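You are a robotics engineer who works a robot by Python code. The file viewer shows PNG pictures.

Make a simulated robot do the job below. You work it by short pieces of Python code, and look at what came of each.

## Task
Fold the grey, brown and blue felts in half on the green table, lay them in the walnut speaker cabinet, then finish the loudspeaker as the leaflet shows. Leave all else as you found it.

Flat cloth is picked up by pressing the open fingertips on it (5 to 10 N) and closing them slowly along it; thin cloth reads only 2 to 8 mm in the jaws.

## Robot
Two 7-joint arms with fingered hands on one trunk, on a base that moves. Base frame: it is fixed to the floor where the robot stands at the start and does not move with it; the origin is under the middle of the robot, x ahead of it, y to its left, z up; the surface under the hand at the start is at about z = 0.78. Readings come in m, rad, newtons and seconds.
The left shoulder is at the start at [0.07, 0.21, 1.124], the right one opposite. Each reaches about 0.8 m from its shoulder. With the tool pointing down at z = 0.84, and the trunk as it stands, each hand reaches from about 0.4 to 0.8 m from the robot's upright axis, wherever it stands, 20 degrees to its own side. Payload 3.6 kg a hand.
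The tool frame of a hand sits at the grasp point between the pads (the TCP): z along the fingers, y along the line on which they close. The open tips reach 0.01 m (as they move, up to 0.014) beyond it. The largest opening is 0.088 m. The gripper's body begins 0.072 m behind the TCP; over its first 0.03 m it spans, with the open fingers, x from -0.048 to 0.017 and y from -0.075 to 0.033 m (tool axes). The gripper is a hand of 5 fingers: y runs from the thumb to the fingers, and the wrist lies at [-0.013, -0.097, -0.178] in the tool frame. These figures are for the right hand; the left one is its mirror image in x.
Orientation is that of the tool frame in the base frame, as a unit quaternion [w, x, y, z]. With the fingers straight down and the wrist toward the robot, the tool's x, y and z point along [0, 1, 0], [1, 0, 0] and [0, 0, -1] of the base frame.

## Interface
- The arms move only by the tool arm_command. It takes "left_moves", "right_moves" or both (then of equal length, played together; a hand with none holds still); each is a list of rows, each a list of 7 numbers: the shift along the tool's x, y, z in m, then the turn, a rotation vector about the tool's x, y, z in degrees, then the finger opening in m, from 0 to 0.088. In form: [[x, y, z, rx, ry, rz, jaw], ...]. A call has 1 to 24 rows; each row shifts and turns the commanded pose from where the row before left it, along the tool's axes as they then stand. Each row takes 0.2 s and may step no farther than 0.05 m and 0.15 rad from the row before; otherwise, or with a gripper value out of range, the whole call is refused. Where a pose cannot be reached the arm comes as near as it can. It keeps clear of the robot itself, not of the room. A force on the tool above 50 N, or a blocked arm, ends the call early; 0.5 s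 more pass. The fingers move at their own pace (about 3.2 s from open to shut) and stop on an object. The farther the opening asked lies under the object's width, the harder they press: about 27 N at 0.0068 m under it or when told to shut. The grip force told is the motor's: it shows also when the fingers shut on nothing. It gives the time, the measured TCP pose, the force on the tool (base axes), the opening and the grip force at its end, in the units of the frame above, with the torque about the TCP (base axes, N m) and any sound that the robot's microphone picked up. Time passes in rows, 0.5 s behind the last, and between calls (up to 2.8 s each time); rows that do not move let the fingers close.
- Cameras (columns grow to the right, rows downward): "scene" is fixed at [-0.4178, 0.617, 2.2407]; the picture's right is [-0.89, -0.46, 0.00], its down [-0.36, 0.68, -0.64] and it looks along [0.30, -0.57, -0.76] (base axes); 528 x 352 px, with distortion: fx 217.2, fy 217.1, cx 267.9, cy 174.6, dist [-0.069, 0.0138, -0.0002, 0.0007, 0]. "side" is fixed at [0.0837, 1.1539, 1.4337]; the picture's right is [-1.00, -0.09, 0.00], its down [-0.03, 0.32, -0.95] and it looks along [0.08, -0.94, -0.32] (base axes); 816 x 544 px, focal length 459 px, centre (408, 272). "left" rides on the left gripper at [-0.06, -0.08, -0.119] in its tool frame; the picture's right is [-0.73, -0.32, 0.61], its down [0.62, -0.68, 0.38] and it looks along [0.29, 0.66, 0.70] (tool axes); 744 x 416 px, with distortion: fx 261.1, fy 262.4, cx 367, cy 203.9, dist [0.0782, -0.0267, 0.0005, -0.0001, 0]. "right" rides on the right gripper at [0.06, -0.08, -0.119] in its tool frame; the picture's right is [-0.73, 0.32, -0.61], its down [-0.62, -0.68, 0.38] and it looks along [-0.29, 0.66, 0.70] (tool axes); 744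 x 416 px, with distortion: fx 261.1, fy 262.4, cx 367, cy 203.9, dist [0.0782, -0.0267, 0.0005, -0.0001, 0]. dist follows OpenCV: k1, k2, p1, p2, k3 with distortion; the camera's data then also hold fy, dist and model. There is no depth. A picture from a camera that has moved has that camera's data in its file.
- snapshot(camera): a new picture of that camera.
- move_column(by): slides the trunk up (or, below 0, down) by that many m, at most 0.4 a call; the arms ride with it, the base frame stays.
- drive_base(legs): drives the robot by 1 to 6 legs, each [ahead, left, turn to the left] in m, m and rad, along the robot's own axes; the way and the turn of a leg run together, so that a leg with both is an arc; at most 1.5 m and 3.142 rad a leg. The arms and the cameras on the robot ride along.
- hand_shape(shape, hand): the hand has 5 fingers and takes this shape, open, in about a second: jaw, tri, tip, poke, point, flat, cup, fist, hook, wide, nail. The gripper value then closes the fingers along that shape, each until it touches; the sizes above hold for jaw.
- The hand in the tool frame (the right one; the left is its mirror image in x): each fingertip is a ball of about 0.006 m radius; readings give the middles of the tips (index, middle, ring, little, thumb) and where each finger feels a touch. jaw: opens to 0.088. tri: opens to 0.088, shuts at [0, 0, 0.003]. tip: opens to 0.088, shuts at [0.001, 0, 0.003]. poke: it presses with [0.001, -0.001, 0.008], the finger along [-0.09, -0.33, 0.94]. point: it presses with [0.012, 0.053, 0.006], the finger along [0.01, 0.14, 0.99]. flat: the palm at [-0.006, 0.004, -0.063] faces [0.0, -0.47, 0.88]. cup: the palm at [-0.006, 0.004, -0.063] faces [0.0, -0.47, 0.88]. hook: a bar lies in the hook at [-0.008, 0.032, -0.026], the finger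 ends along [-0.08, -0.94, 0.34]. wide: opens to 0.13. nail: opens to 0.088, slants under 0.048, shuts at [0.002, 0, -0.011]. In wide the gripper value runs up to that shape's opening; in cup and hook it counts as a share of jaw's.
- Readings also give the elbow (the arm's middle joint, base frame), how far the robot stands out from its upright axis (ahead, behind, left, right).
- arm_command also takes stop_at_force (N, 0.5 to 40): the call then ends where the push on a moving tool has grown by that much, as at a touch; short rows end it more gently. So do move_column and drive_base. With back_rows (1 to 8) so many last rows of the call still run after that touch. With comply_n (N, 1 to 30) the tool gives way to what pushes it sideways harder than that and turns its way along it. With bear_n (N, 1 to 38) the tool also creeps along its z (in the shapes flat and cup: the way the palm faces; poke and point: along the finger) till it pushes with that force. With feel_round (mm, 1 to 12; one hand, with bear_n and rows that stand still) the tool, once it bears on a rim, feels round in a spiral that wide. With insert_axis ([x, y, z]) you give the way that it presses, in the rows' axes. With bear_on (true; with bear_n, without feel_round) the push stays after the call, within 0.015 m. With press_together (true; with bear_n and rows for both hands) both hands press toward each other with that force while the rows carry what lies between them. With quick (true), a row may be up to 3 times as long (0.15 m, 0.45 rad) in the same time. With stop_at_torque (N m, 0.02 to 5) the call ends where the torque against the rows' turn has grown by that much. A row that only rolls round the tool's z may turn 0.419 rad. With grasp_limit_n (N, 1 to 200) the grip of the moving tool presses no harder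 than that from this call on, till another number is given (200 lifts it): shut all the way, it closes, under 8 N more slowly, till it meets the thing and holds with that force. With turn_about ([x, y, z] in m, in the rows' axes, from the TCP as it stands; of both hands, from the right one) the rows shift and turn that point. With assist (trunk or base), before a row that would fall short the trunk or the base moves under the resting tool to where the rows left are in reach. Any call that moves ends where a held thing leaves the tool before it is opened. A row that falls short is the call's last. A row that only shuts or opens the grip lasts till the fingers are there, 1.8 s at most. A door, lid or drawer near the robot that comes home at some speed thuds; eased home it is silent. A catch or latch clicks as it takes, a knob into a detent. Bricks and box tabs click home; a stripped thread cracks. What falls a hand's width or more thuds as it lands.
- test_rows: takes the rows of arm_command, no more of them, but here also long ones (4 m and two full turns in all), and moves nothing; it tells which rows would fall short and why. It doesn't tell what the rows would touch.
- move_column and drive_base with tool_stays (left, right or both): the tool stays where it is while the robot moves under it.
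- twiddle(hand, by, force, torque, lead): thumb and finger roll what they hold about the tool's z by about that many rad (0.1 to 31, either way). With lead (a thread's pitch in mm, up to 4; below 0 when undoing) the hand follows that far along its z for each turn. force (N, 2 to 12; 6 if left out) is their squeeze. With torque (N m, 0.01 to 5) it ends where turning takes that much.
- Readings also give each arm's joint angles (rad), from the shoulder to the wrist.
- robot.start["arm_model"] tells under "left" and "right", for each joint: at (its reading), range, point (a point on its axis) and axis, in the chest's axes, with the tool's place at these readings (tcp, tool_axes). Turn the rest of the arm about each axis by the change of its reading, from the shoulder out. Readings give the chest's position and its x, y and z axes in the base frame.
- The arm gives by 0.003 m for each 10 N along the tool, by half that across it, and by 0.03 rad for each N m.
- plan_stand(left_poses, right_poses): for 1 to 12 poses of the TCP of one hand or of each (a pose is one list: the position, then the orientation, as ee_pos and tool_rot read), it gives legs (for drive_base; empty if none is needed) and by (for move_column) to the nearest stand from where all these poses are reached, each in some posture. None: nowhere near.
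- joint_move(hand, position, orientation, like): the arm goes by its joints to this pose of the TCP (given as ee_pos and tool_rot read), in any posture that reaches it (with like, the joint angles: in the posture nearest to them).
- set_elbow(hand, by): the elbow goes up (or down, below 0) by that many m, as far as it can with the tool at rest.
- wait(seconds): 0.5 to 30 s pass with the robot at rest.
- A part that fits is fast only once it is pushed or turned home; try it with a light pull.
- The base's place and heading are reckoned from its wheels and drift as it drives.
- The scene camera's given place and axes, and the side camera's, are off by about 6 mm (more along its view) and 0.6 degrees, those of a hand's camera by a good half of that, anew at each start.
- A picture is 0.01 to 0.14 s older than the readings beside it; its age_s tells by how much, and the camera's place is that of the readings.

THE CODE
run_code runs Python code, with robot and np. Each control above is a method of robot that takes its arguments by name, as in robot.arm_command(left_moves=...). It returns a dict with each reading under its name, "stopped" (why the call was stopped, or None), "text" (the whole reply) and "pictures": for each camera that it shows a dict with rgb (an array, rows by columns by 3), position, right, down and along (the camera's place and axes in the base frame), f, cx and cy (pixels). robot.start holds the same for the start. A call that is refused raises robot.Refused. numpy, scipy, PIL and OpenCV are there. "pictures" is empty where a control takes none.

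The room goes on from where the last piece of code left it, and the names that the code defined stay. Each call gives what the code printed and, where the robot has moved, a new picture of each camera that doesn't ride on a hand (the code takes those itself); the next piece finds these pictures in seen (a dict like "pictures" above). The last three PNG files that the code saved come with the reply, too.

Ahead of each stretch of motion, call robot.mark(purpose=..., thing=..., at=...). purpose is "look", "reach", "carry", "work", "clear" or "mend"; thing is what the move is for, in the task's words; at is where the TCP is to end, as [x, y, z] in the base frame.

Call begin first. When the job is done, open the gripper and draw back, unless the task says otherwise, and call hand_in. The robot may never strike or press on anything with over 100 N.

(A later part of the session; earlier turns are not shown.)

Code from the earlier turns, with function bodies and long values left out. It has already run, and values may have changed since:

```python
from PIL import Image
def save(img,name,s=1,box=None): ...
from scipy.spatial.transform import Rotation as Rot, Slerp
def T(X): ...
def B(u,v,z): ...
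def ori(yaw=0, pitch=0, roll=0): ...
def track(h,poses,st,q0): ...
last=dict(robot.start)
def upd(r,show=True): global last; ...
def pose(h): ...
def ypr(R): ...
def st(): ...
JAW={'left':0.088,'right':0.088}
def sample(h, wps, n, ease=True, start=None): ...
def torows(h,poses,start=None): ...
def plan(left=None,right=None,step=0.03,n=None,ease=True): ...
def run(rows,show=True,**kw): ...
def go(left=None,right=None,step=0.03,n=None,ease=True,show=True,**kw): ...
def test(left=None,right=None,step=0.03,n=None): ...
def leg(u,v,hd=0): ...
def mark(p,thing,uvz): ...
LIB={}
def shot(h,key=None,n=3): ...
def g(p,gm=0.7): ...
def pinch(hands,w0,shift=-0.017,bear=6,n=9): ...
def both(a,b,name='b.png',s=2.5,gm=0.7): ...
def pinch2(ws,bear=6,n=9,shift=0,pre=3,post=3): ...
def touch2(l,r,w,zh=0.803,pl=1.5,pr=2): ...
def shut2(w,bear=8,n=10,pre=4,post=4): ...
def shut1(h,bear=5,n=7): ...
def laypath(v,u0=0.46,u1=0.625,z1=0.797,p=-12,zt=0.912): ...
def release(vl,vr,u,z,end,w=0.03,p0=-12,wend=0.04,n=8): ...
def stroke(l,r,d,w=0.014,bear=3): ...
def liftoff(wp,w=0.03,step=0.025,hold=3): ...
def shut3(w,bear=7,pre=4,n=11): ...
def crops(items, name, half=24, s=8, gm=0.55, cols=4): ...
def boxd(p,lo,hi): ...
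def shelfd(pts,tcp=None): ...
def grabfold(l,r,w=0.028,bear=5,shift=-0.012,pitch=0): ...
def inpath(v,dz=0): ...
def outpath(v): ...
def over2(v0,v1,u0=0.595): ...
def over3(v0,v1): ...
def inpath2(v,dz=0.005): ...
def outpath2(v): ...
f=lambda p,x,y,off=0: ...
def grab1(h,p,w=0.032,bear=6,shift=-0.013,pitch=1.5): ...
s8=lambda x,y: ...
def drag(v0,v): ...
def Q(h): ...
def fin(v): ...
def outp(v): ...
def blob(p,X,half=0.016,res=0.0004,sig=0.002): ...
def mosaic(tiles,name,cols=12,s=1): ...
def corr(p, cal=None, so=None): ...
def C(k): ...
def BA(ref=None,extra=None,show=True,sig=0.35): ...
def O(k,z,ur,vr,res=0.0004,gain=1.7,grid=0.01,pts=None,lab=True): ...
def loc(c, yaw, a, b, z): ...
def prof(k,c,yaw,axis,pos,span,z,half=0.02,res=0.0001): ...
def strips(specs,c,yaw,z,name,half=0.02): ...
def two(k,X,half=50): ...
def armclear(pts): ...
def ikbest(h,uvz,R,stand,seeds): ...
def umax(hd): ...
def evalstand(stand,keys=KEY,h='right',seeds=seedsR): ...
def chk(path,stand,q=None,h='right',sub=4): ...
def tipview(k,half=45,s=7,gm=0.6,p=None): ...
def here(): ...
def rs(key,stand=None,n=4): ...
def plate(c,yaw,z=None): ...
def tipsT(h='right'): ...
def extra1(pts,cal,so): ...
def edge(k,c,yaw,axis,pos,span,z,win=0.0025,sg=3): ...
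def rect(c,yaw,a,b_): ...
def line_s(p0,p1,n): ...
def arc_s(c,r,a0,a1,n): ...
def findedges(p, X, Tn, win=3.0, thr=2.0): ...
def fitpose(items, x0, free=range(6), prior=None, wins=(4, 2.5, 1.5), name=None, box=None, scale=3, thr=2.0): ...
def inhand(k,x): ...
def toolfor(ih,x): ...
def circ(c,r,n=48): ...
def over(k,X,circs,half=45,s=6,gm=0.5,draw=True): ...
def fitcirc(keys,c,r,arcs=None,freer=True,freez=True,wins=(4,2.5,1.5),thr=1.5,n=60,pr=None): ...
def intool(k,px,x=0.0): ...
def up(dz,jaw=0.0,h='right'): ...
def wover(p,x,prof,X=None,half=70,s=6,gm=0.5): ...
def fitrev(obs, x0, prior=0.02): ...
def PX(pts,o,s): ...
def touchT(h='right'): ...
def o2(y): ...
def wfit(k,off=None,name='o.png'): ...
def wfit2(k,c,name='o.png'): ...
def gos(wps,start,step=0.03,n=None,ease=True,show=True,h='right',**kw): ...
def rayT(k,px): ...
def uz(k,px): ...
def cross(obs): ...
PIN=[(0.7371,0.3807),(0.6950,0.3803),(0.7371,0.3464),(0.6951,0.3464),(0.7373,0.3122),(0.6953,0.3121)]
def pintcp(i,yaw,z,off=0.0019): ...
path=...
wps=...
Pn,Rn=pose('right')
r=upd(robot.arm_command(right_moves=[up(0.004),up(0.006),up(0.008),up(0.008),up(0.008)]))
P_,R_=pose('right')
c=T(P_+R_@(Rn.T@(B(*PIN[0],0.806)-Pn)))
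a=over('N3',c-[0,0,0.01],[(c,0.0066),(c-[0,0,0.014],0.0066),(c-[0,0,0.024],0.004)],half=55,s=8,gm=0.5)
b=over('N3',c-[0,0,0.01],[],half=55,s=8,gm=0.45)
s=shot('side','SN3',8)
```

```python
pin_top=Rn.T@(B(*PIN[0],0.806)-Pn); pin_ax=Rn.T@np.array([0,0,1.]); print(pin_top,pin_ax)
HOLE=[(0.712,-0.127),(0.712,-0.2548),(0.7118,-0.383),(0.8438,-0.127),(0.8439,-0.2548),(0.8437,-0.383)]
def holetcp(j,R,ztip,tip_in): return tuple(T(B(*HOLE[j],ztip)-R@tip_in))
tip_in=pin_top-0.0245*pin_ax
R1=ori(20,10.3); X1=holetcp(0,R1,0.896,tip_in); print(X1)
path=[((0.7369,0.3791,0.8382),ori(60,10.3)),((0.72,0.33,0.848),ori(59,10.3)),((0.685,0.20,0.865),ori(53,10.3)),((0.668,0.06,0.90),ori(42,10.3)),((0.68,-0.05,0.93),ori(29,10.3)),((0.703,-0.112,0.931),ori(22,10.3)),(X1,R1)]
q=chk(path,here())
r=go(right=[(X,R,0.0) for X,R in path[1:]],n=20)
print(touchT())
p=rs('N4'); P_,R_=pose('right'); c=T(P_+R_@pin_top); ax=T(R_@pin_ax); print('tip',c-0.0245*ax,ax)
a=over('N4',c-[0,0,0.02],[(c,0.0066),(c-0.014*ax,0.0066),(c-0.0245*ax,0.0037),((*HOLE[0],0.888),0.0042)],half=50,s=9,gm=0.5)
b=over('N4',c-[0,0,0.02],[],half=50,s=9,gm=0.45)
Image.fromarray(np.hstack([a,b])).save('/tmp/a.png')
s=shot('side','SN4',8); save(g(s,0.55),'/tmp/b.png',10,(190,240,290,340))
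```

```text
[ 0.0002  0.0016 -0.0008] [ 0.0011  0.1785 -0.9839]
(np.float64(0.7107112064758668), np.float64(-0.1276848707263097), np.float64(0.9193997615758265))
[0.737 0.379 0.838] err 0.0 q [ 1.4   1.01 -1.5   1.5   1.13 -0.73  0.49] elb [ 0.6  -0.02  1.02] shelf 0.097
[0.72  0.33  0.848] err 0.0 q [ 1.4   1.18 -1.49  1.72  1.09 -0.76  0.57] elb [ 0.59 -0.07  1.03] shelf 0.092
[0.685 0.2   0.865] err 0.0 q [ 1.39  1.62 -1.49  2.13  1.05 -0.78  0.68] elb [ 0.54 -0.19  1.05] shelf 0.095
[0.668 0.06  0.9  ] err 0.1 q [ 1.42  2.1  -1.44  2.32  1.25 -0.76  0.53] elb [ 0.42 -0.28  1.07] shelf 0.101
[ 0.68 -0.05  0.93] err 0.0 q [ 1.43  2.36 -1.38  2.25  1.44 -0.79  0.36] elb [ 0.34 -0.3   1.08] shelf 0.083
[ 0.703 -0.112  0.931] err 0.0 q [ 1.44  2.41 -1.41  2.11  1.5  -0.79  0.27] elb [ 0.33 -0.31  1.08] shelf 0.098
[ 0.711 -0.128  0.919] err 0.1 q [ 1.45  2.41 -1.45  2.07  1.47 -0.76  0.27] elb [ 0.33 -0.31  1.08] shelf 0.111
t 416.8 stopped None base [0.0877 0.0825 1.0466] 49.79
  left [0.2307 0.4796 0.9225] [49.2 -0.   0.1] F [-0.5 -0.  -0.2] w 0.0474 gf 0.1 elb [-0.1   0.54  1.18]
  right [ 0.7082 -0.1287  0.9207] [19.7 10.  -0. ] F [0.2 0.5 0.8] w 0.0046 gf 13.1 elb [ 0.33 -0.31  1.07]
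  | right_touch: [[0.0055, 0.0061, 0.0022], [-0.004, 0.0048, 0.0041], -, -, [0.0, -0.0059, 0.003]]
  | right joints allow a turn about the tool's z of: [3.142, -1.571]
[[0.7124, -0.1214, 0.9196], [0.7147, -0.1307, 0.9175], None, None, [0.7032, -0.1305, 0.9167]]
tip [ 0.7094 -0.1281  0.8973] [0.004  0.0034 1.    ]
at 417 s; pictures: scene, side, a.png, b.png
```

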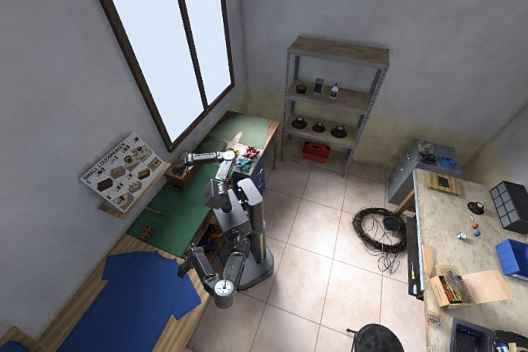

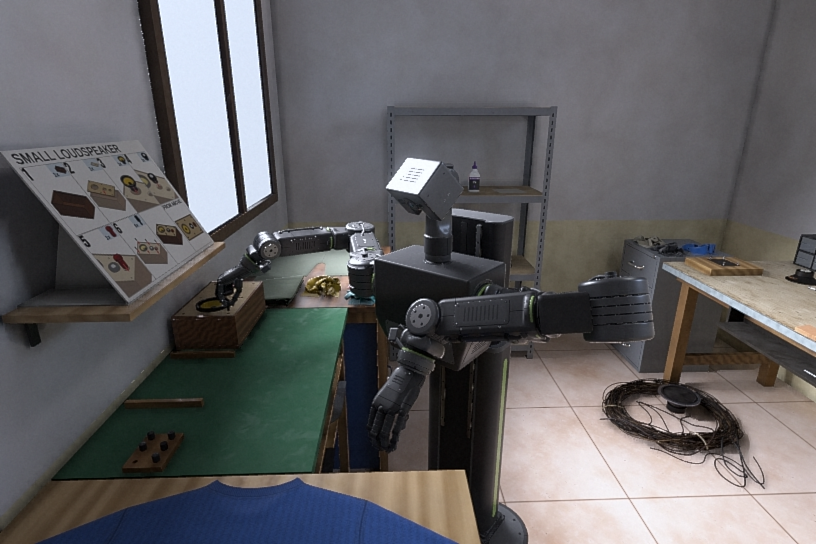

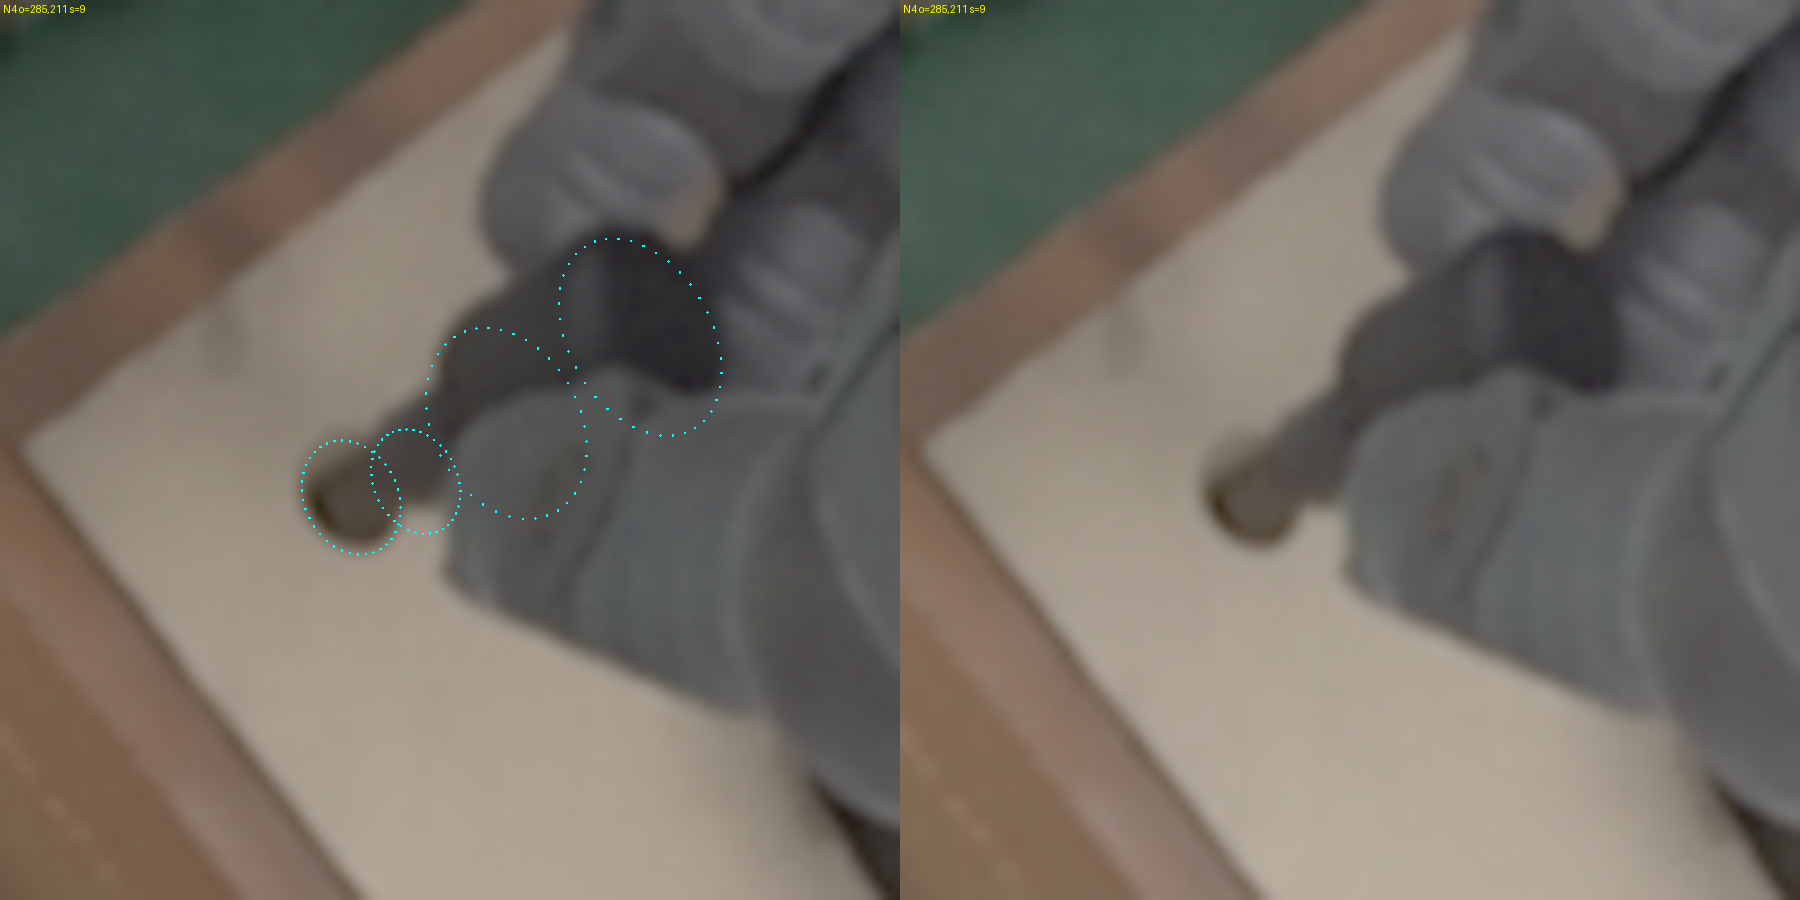

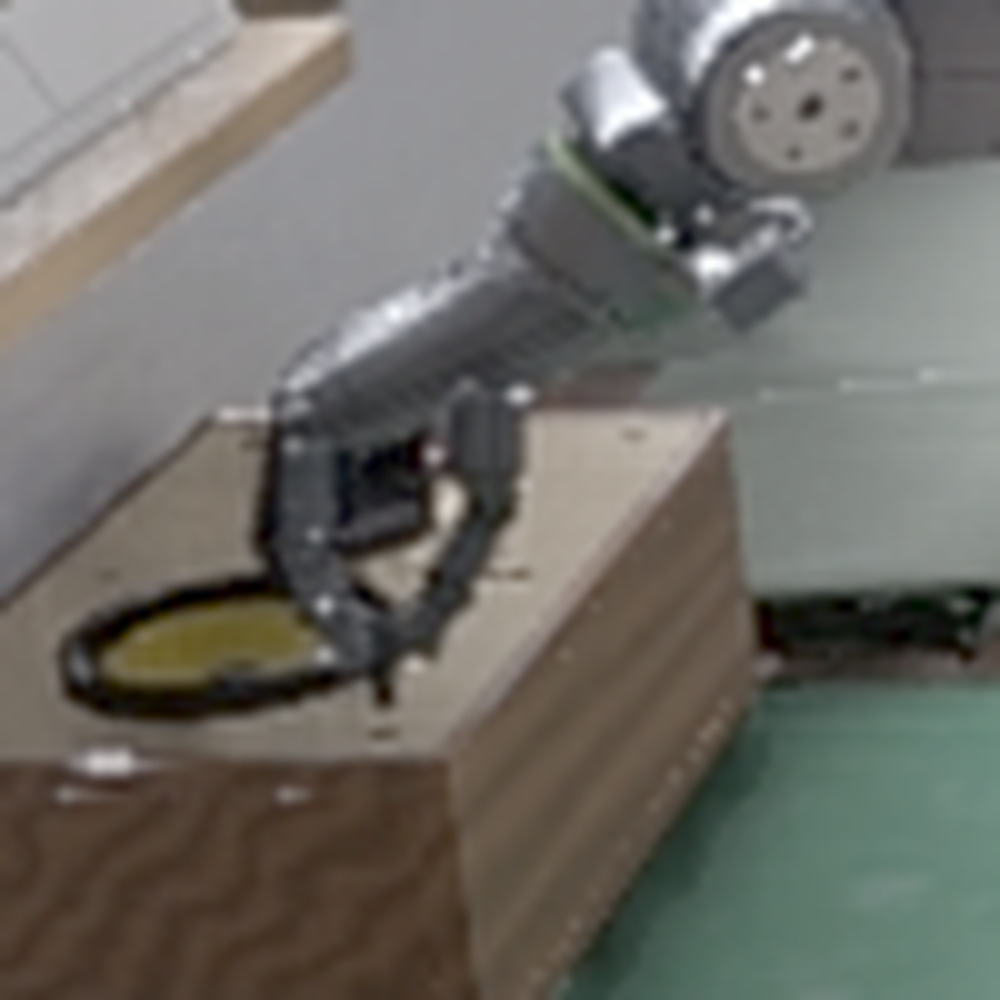

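```python
h=fitcirc(['N4'],(*HOLE[0],0.888),0.0042,arcs=[(20,260)],freez=False,wins=(2.5,1.5,1.2))
h=fitcirc(['W9','T4'],(*HOLE[0],0.888),0.0042,freez=False,wins=(2.5,1.5,1.2))
h=fitcirc(['N3'],(*PIN[0],0.792),0.0045,freez=False,wins=(2.5,1.5,1.2))
a=over('N3',T(LIB['N3']['tool'][0])-[0,0,0.012],[],half=28,s=16,gm=0.4)
b=over('N4',T(LIB['N4']['tool'][0])-[0,0,0.012],[],half=28,s=16,gm=0.4)
Image.fromarray(np.hstack([a,b])).save('/tmp/a.png')
```

```text
circle [ 0.7124 -0.1267  0.888   0.0043] n 63 med 0.1
circle [ 0.7124 -0.1265  0.888   0.0043] n 63 med 0.1
circle [0.7363 0.38   0.792  0.0045] n 63 med 0.01
at 417 s; pictures: a.png
```

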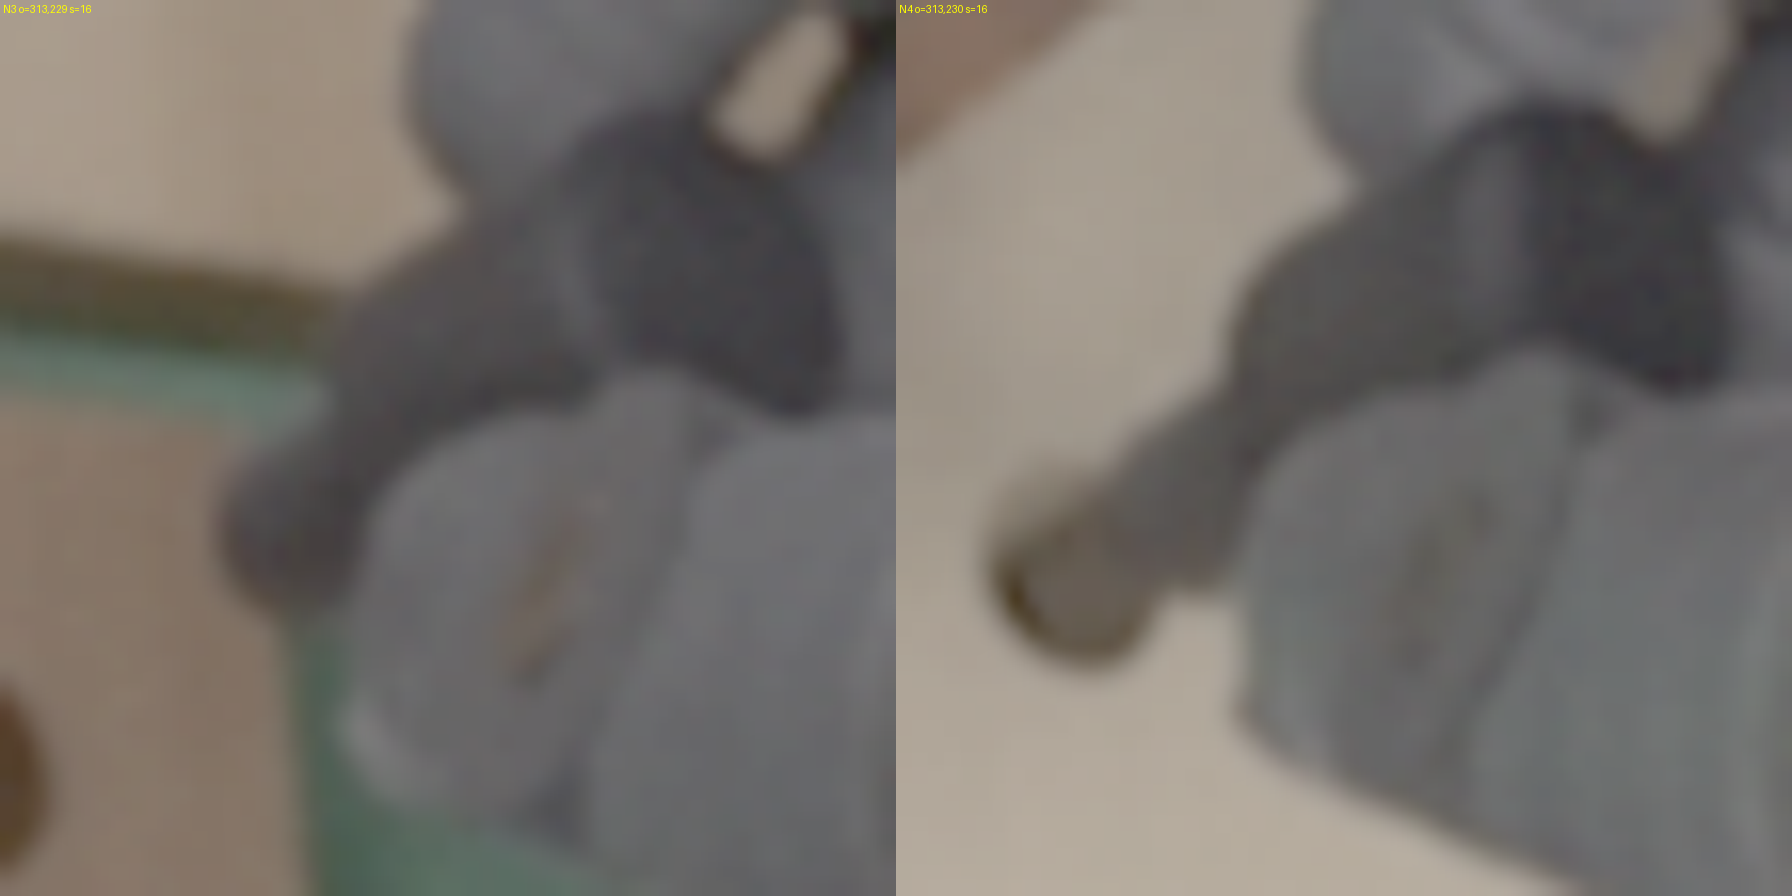

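```python
def pinS(k,c,rs_=0.0037,L=0.0243,hh=0.0135,rh=0.0066):
    cam=T(C(k)['position']); a0=np.degrees(np.arctan2(cam[1]-c[1],cam[0]-c[0]))  # toward camera
    al=a0-90+2  # the side that is not hidden by the thumb
    d=np.array([np.cos(np.radians(al)),np.sin(np.radians(al)),0]); ez=np.array([0,0,1.])
    S=[(rh*d-z*ez,ez) for z in np.linspace(0.0075,hh,6)]
    S+=arc_s((0,0,-hh),rh,al,al+35,6)
    S+=[(rs_*d-z*ez,ez) for z in np.linspace(L-0.004,L-0.001,4)]
    S+=arc_s((0,0,-L),rs_,al,al+155,20)
    S+=arc_s((0,0,0),rh,al-120,al-5,14)
    return S
def pinfit(k,c,name=None,rs_=0.0037,L=0.0243,prior=(0.0007,0.0007,0.0004,0.08,0.08,1),x0=None,wins=(3,2,1.5)):
    x=fitpose([(C(k),pinS(k,c,rs_,L))],np.r_[c,0,0,0] if x0 is None else x0,free=[0,1,2,3,4],prior=prior,wins=wins,thr=1.0,name=name,scale=16)
    ax=Rot.from_rotvec(x[3:]).apply([0,0,1.]); tip=x[:3]-L*ax; Pt,Rt=LIB[k]['tool']
    print('  tip',tip.round(4),'in hand',(Rt.T@(B(*tip)-Pt)).round(4),'axis in hand',(Rt.T@B(*ax)).round(3)); return x,tip,ax
for k,nm in (('N3','/tmp/a.png'),('N4','/tmp/b.png')):
    Pt,Rt=LIB[k]['tool']; c=T(Pt+Rt@pin_top)
    for rs_ in (0.0034,0.0040,0.0037): x,tip,ax=pinfit(k,c,nm,rs_)
```

```text
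pose [0.7372 0.3807 0.8405] [-1.41  3.11  0.  ] sd mm [0.59 0.41 0.55] [0.52 0.71 0.  ] n 54 med px 0.11
  tip [0.7359 0.3801 0.8162] in hand [ 0.0014 -0.0036  0.0217] axis in hand [-0.034  0.226 -0.974]
pose [0.7375 0.3811 0.8399] [-2.1   1.03  0.  ] sd mm [0.63 0.44 0.58] [0.61 0.77 0.  ] n 50 med px 0.15
  tip [0.7371 0.3802 0.8156] in hand [ 0.0004 -0.003   0.0224] axis in hand [ 0.004  0.218 -0.976]
pose [0.7373 0.3809 0.8402] [-1.83  2.02  0.  ] sd mm [0.6  0.42 0.55] [0.56 0.73 0.  ] n 51 med px 0.13
  tip [0.7364 0.3801 0.816 ] in hand [ 0.0009 -0.0034  0.022 ] axis in hand [-0.014  0.223 -0.975]
pose [ 0.7101 -0.1277  0.9229] [2.83 3.25 0.  ] sd mm [0.89 0.14 0.69] [0.38 1.04 0.  ] n 54 med px 0.2
  tip [ 0.7087 -0.1265  0.8987] in hand [ 0.0019 -0.0026  0.0219] axis in hand [-0.066  0.209 -0.976]
pose [ 0.7101 -0.1273  0.9223] [ 0.33 -1.68  0.  ] sd mm [0.87 0.13 0.69] [0.39 0.9  0.  ] n 50 med px 0.2
  tip [ 0.7108 -0.1272  0.898 ] in hand [ 0.0006 -0.001   0.0228] axis in hand [ 0.004  0.144 -0.99 ]
pose [ 0.7103 -0.1275  0.9225] [1.56 0.97 0.  ] sd mm [1.14 0.14 0.9 ] [0.33 1.13 0.  ] n 54 med px 0.12
  tip [ 0.7099 -0.1269  0.8982] in hand [ 0.0012 -0.0017  0.0225] axis in hand [-0.032  0.18  -0.983]
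at 417 s; pictures: a.png, b.png
```

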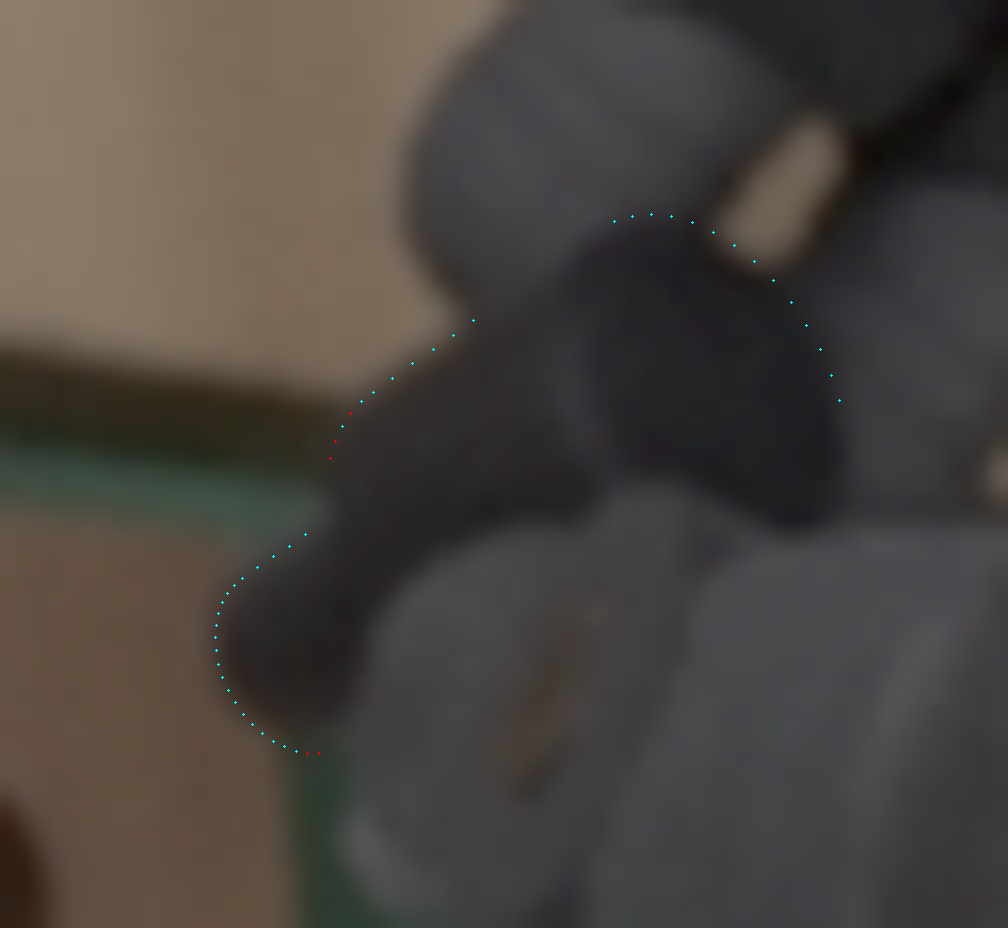

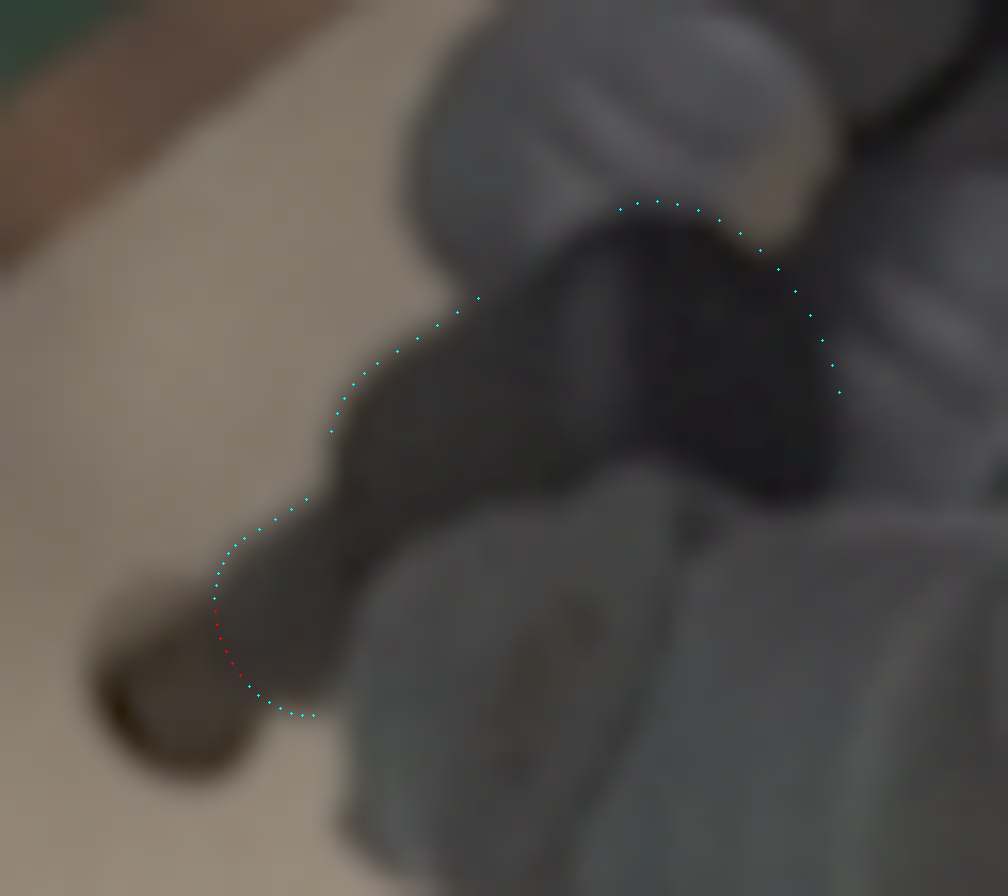

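```python
HOLE[0]=(0.7124,-0.1267)
def shiftrow(du,dv,dz,jaw=0.0):
    d=pose('right')[1].T@B(du,dv,dz); return [float(d[0]),float(d[1]),float(d[2]),0,0,0,jaw]
rows=[shiftrow(0.0017,0.0002,-0.003),shiftrow(0.0007,0,-0.003),up(-0.002)]+[up(-0.003)]*5
r=upd(robot.arm_command(right_moves=rows,stop_at_force=4))
print(last['right_fingertips']);print(touchT())
p=rs('N5')
Image.fromarray(over('N5',T(LIB['N5']['tool'][0])-[0,0,0.012],[((*HOLE[0],0.888),0.0043)],half=34,s=13,gm=0.45)).save('/tmp/a.png')
```

```text
t 419.1 stopped stopped in row 8 (right hand): the force on the tool changed by as much as was asked; the commanded pose now lies on the row's line, as far along as the tool got base [0.0877 0.0825 1.0465] 49.79
  left [0.2307 0.4797 0.9224] [49.2 -0.   0.1] F [-0.1 -0.1  0. ] w 0.0474 gf 0.0 elb [-0.1   0.54  1.18]
  right [ 0.7102 -0.1283  0.9013] [19.8 10.  -0.1] F [-0.7  0.5 -0.2] w 0.0046 gf 14.2 elb [ 0.33 -0.31  1.07]
  | right_touch: [[0.0049, 0.0055, 0.0026], [-0.0045, 0.0047, 0.0021], -, -, [-0.0004, -0.0063, 0.0039]]
  | right joints allow a turn about the tool's z of: [3.316, -1.571]
  | stopped in row 8 (right hand): the force on the tool changed by as much as was asked; the commanded pose now lies on the row's line, as far along as the tool got
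[[0.0084, 0.009, 0.0024], [-0.0087, 0.007, 0.0032], [-0.0216, -0.0028, -0.0548], [-0.0315, -0.0052, -0.0594], [-0.0009, -0.0089, 0.0018]]
[[0.7141, -0.1217, 0.8997], [0.7164, -0.1308, 0.9001], None, None, [0.7051, -0.1305, 0.8964]]
at 419 s; pictures: scene, side, a.png
```

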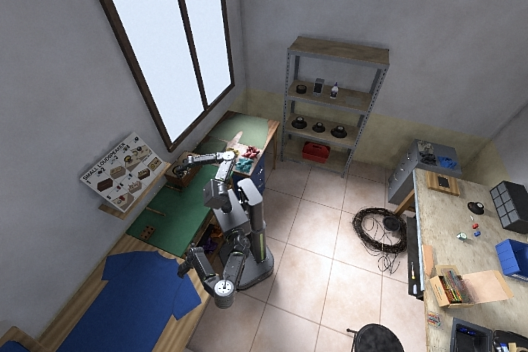

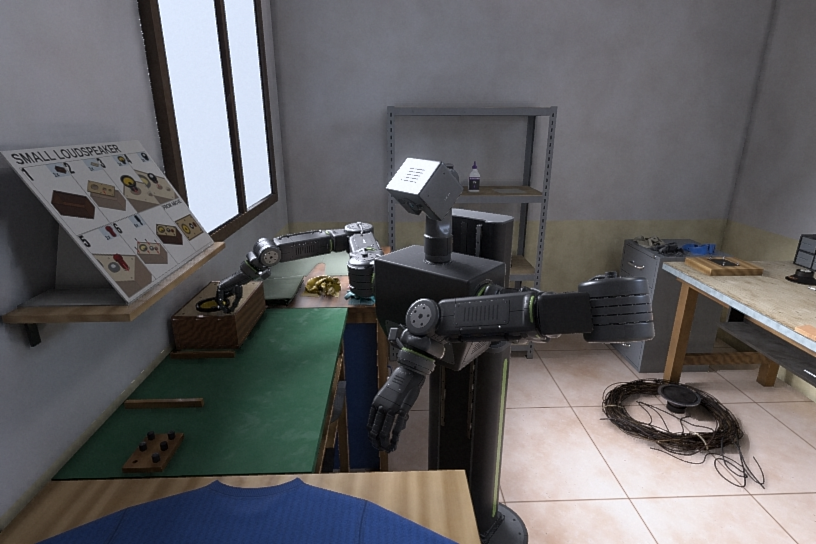

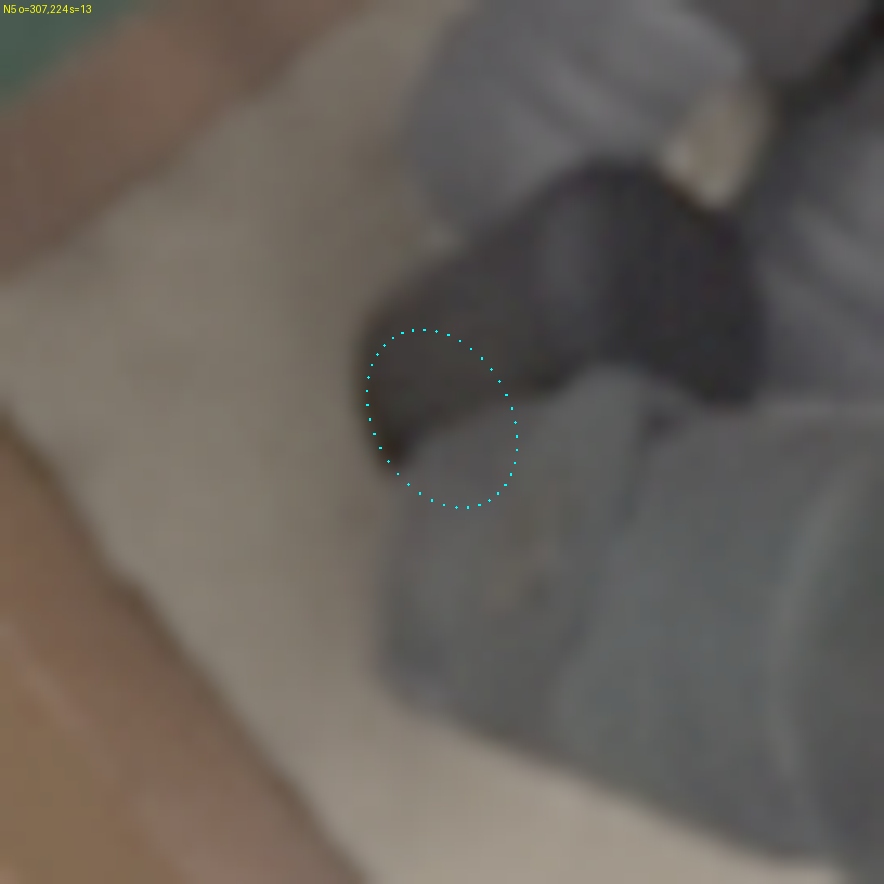

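```python
mark('work','first black pin',(0.7102,-0.1283,0.8995))
ax_dn=[float(x) for x in pose('right')[1].T@np.array([0,0,-1.])]
r=upd(robot.arm_command(right_moves=[[0,0,0,0,0,0,0.0]]*5,bear_n=12))
print(last['right_fingertips']);print(touchT())
p=rs('N6')
Image.fromarray(over('N6',T(LIB['N6']['tool'][0])-[0,0,0.012],[((*HOLE[0],0.888),0.0062),((*HOLE[0],0.9015),0.0062)],half=34,s=13,gm=0.45)).save('/tmp/a.png')
```

```text
t 420.3 stopped None base [0.0876 0.0825 1.0467] 49.79
  left [0.2289 0.4799 0.9226] [49.2  0.1  0. ] F [-0.2 -0.2 -0.1] w 0.0474 gf 0.1 elb [-0.1   0.54  1.18]
  right [ 0.7096 -0.1275  0.9007] [19.9 10.1 -0.3] F [-2.6 -1.5 11.9] w 0.005 gf 14.5 elb [ 0.33 -0.31  1.07]
  | left_mean force: [-0.27, -0.04, 0.03]
  | right_mean force: [-2.02, -1.11, 8.79]
  | right_touch: [[0.0059, 0.0066, 0.0029], [-0.0035, 0.0059, 0.0029], -, -, [0.0, -0.0072, 0.006]]
  | right joints allow a turn about the tool's z of: [3.316, -1.571]
[[0.0084, 0.009, 0.0024], [-0.0083, 0.0075, 0.0031], [-0.0216, -0.0028, -0.0548], [-0.0315, -0.0052, -0.0594], [-0.0019, -0.009, 0.0026]]
[[0.7142, -0.1196, 0.899], [0.7167, -0.1286, 0.8989], None, None, [0.7039, -0.1296, 0.8935]]
at 420 s; pictures: scene, side, a.png
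```

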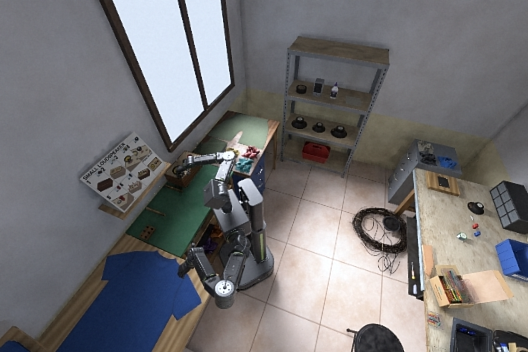

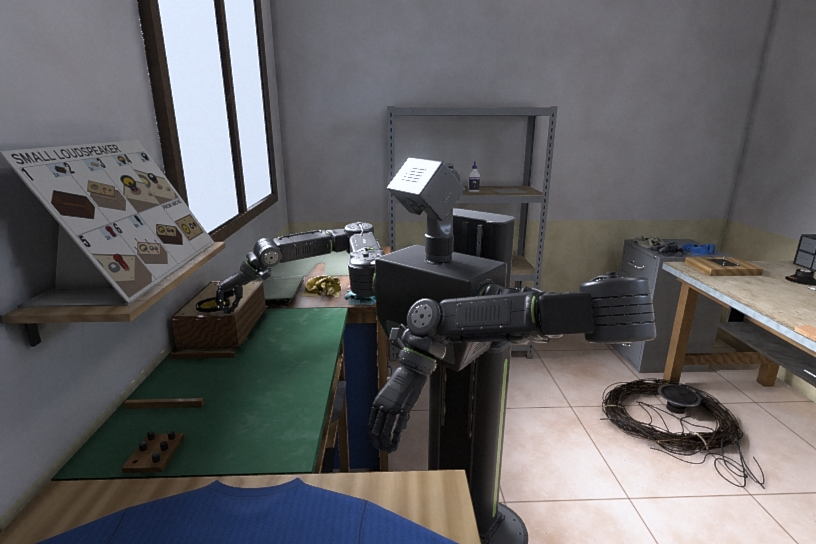

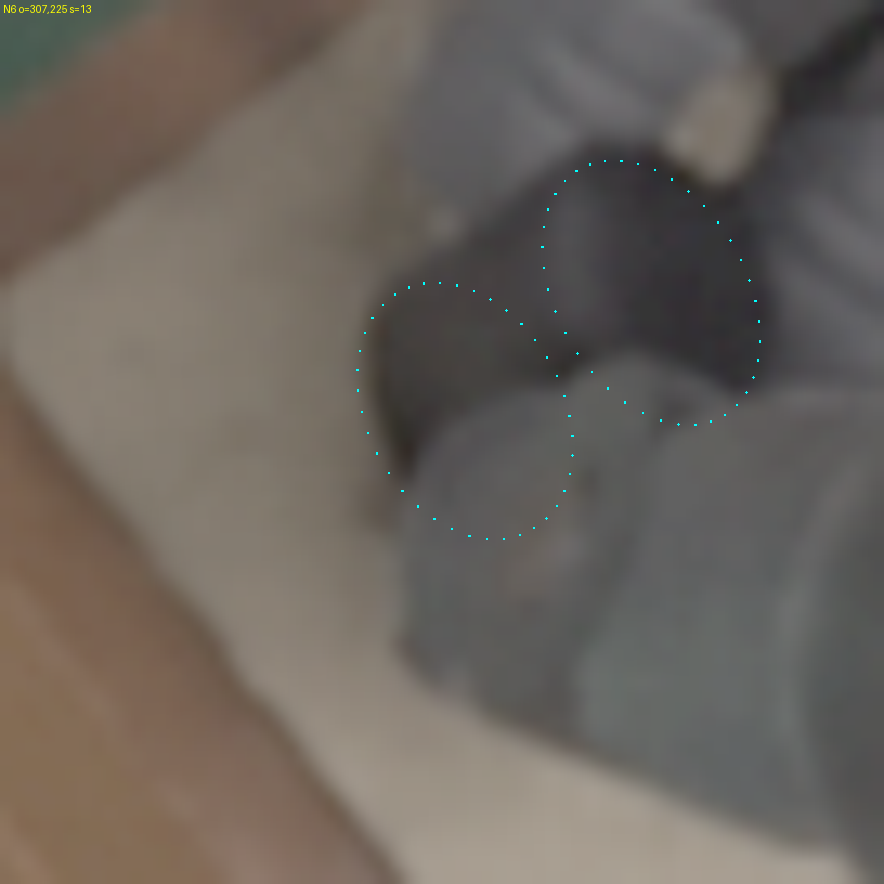

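```python
mark('clear','first black pin',(0.7102,-0.1283,0.925))
r=upd(robot.arm_command(right_moves=[[0,0,-0.006,0,0,0,0.0],[0,0,0,0,0,0,0.02],up(0.008,0.022),up(0.012,0.024)])); JAW['right']=0.024
p=rs('N7')
Image.fromarray(over('N7',(*HOLE[0],0.895),[((*HOLE[0],0.888),0.0062),((*HOLE[0],0.9015),0.0062)],half=34,s=13,gm=0.45)).save('/tmp/a.png')
def headS(k,c,rh=0.0064,hh=0.0135,ar=(-90,60),top=(-200,-90)):
    cam=T(C(k)['position']); a0=np.degrees(np.arctan2(cam[1]-c[1],cam[0]-c[0])); ez=np.array([0,0,1.]); al=a0-88
    d=np.array([np.cos(np.radians(al)),np.sin(np.radians(al)),0])
    return [(rh*d-z*ez,ez) for z in np.linspace(0.002,hh,8)]+arc_s((0,0,-hh),rh,a0+ar[0],a0+ar[1],20)+arc_s((0,0,0),rh,a0+top[0],a0+top[1],20)
x=fitpose([(C('N7'),headS('N7',(*HOLE[0],0.9)))],np.r_[HOLE[0],0.9015,0,0,0],free=[0,1,2],prior=[.0004,.0004,.003,1,1,1],wins=(3,2,1.5),thr=1,name='/tmp/b.png',scale=14)
```

```text
t 422.4 stopped None base [0.0876 0.0825 1.0466] 49.79
  left [0.2307 0.4797 0.9226] [49.2 -0.   0.1] F [-0.3  0.  -0.1] w 0.0474 gf 0.0 elb [-0.1   0.54  1.18]
  right [ 0.7106 -0.1277  0.9214] [19.8 10.  -0.2] F [-0.6  0.1  0.4] w 0.023 gf 0.1 elb [ 0.33 -0.31  1.07]
  | right joints allow a turn about the tool's z of: [3.142, -1.571]
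pose [ 0.7122 -0.1257  0.9022] [0. 0. 0.] sd mm [0.35 0.06 0.4 ] [0. 0. 0.] n 51 med px 0.1
at 422 s; pictures: scene, side, a.png, b.png
```

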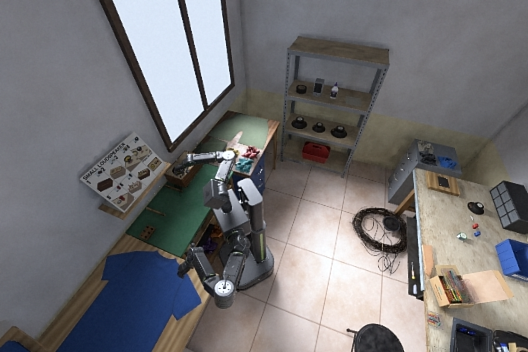

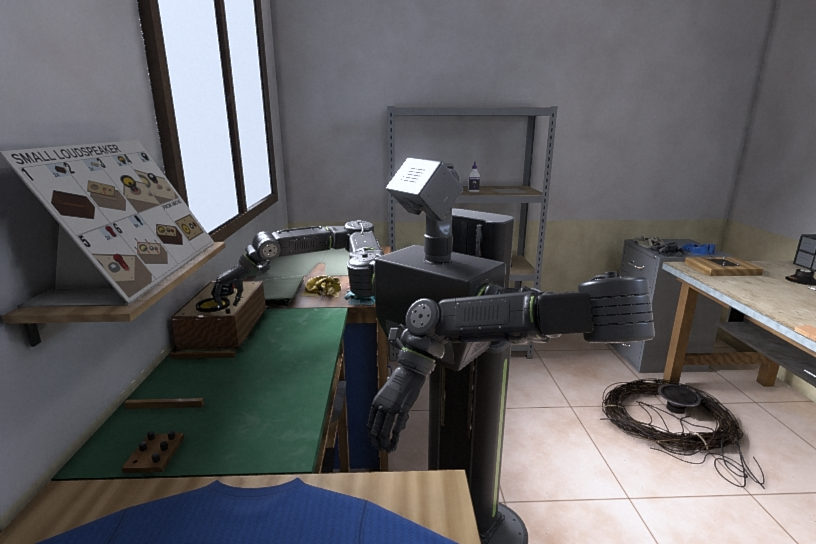

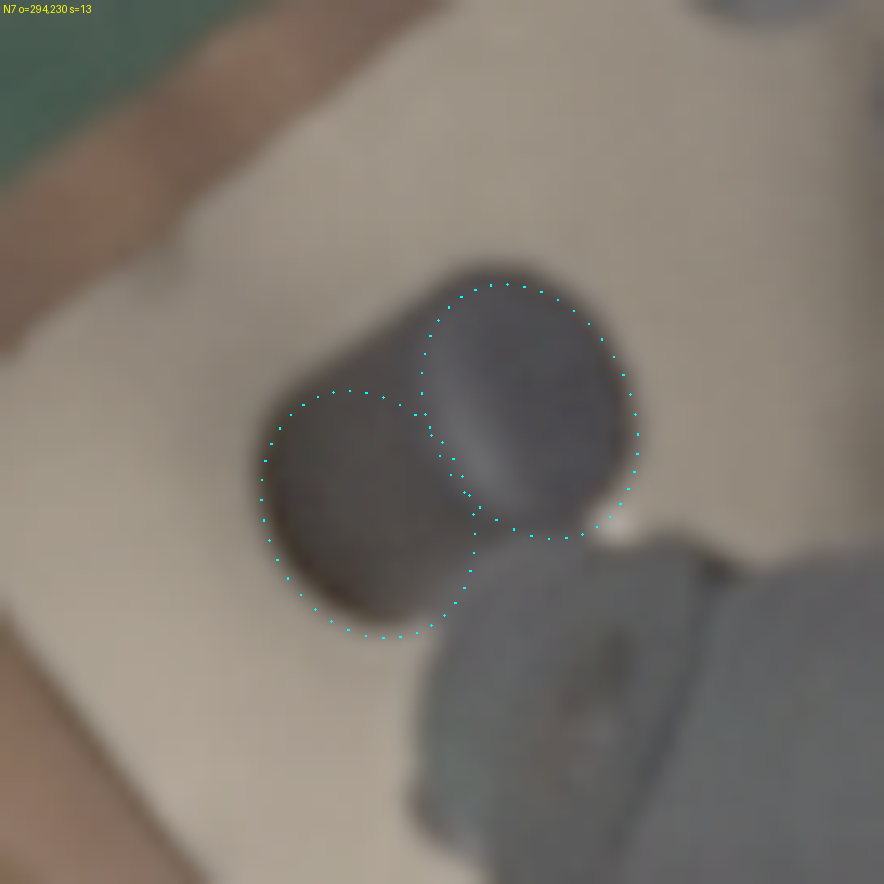

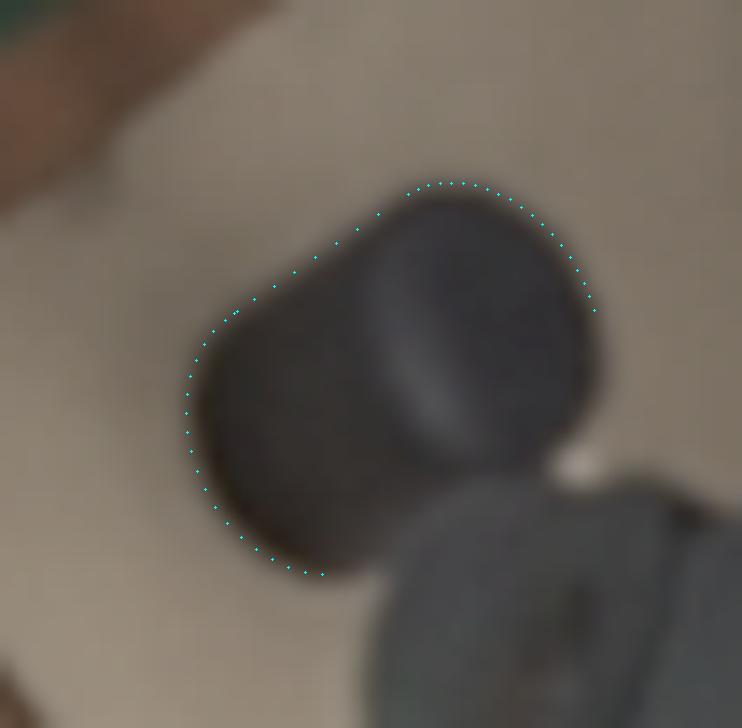

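```python
PT=10.0
def toblock(i,first,start=None,yaw=60,name='black pin'):
    mark('reach',name,pintcp(i,yaw,0.8052))
    j=0.02
    wps=[(X,R,j) for X,R in first]+[((0.668,0.06,0.893),ori(43,PT),j),((0.682,0.20,0.853),ori(54,PT),j),((PIN[i][0]-0.006,PIN[i][1]-0.03,0.832),ori(yaw-1,PT),j),(pintcp(i,yaw,0.823),ori(yaw,PT),j)]
    L=sample('right',wps,None); n=min(24,int(np.ceil(L/0.032)))
    r=go(right=wps,n=n) if start is None else gos(wps,start,n=n)
    k=f'G{i}'; p=rs(k)
    x=fitpose([(C(k),headS(k,(*PIN[i],0.806),ar=(-90,30)))],np.r_[PIN[i],0.806,0,0,0],free=[0,1],wins=(4,2,1.5),thr=1,name='/tmp/a.png',scale=10)
    print('was',PIN[i],'now',x[:2].round(4)); return x
x=toblock(1,[((0.70,-0.10,0.927),ori(24,PT)),((0.68,-0.04,0.92),ori(31,PT))],name='second black pin')
```

```text
t 426.4 stopped None base [0.0877 0.0825 1.0463] 49.79
  left [0.2305 0.48   0.9226] [49.2 -0.   0.1] F [ 0.1 -0.1  0.2] w 0.0474 gf 0.1 elb [-0.1   0.54  1.18]
  right [0.6945 0.3791 0.8242] [59.7 10.1 -0. ] F [-0.5  0.2  1.3] w 0.0195 gf 0.1 elb [ 0.6  -0.03  1.02]
  | right joints allow a turn about the tool's z of: [2.094, -1.571]
pose [0.6949 0.3801 0.806 ] [0. 0. 0.] sd mm [0.08 0.06 0.  ] [0. 0. 0.] n 48 med px 0.2
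was (0.695, 0.3803) now [0.6949 0.3801]
at 426 s; pictures: scene, side, a.png
```

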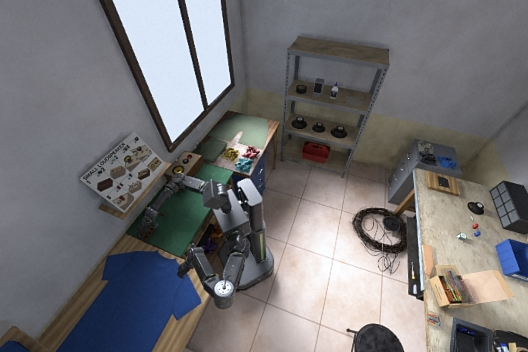

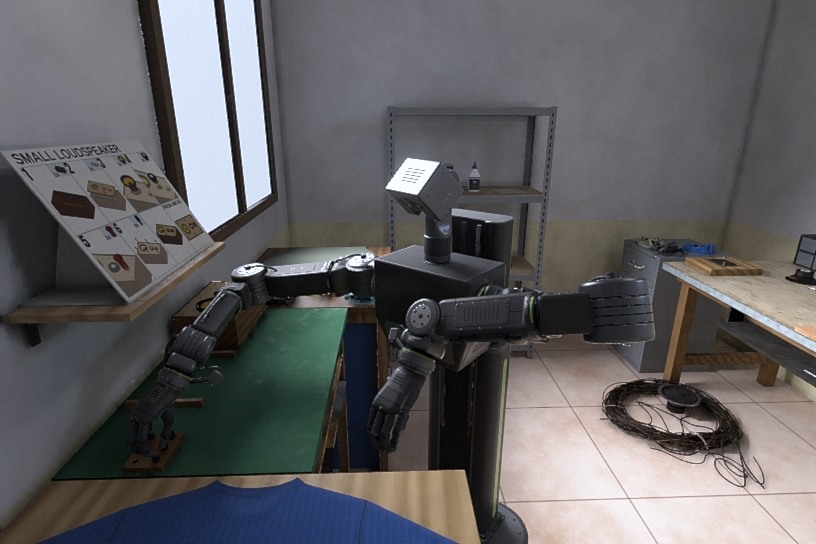

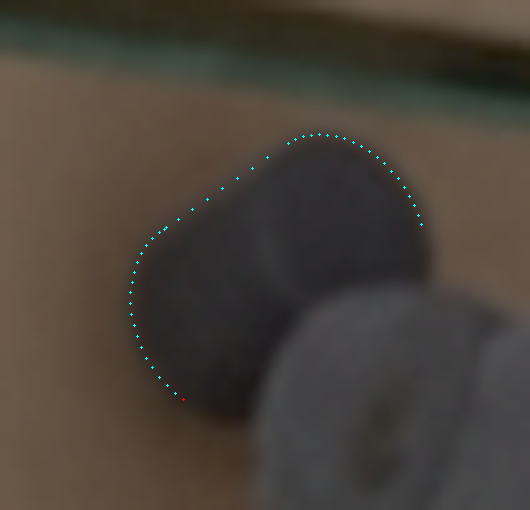

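```python
def grabpin(i,yaw=60):
    global Pn,Rn,pin_top,pin_ax
    rows=plan(right=[(pintcp(i,yaw,0.814),ori(yaw,PT),0.02),(pintcp(i,yaw,0.8055),ori(yaw,PT),0.02)],n=4)['right_moves']
    r=upd(robot.arm_command(right_moves=rows+[[0,0,0,0,0,0,0.0]]*2,grasp_limit_n=14)); JAW['right']=0.0
    print(last['right_fingertips']); print(touchT())
    Pn,Rn=pose('right'); pin_top=Rn.T@(B(*PIN[i],0.806)-Pn); pin_ax=Rn.T@np.array([0,0,1.]); print(pin_top)
    k=f'H{i}'; rs(k)
    Image.fromarray(over(k,(*PIN[i],0.803),[((*PIN[i],0.806),0.0064),((*PIN[i],0.7925),0.0064)],half=36,s=10,gm=0.45)).save('/tmp/a.png')
PIN[1]=(0.6949,0.3802)
grabpin(1)
o,r_=uz('T4',(479,73)); print('frame corner',o+r_*(0.856-o[0])/r_[0])
```

```text
t 429.3 stopped None base [0.0877 0.0825 1.0463] 49.79
  left [0.2306 0.4802 0.9224] [49.2 -0.   0.1] F [-0.1 -0.2  0.2] w 0.0474 gf 0.0 elb [-0.1   0.54  1.18]
  right [0.6939 0.3792 0.8058] [60.2 10.1  0. ] F [0.1 0.3 1.1] w 0.0038 gf 9.7 elb [ 0.6  -0.02  1.01]
  | left_mean force: [-0.29, -0.15, 0.05]
  | right_mean force: [0.29, 0.23, 1.06]
  | right_touch: [[0.0056, 0.0051, 0.0046], [-0.0041, 0.0047, 0.0027], -, -, [0.0001, -0.0062, 0.0027]]
  | right joints allow a turn about the tool's z of: [2.094, -1.571]
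[[0.0089, 0.0067, 0.0038], [-0.0076, 0.0077, 0.0034], [-0.0198, -0.0059, -0.0512], [-0.0299, -0.0058, -0.0562], [0.0009, -0.0099, 0.0018]]
[[0.6919, 0.3871, 0.8022], [0.7, 0.3816, 0.804], None, None, [0.691, 0.3744, 0.8021]]
[-0.0004  0.0013  0.    ]
frame corner [ 0.856  -0.2535  1.0006]
at 429 s; pictures: scene, side, a.png
```

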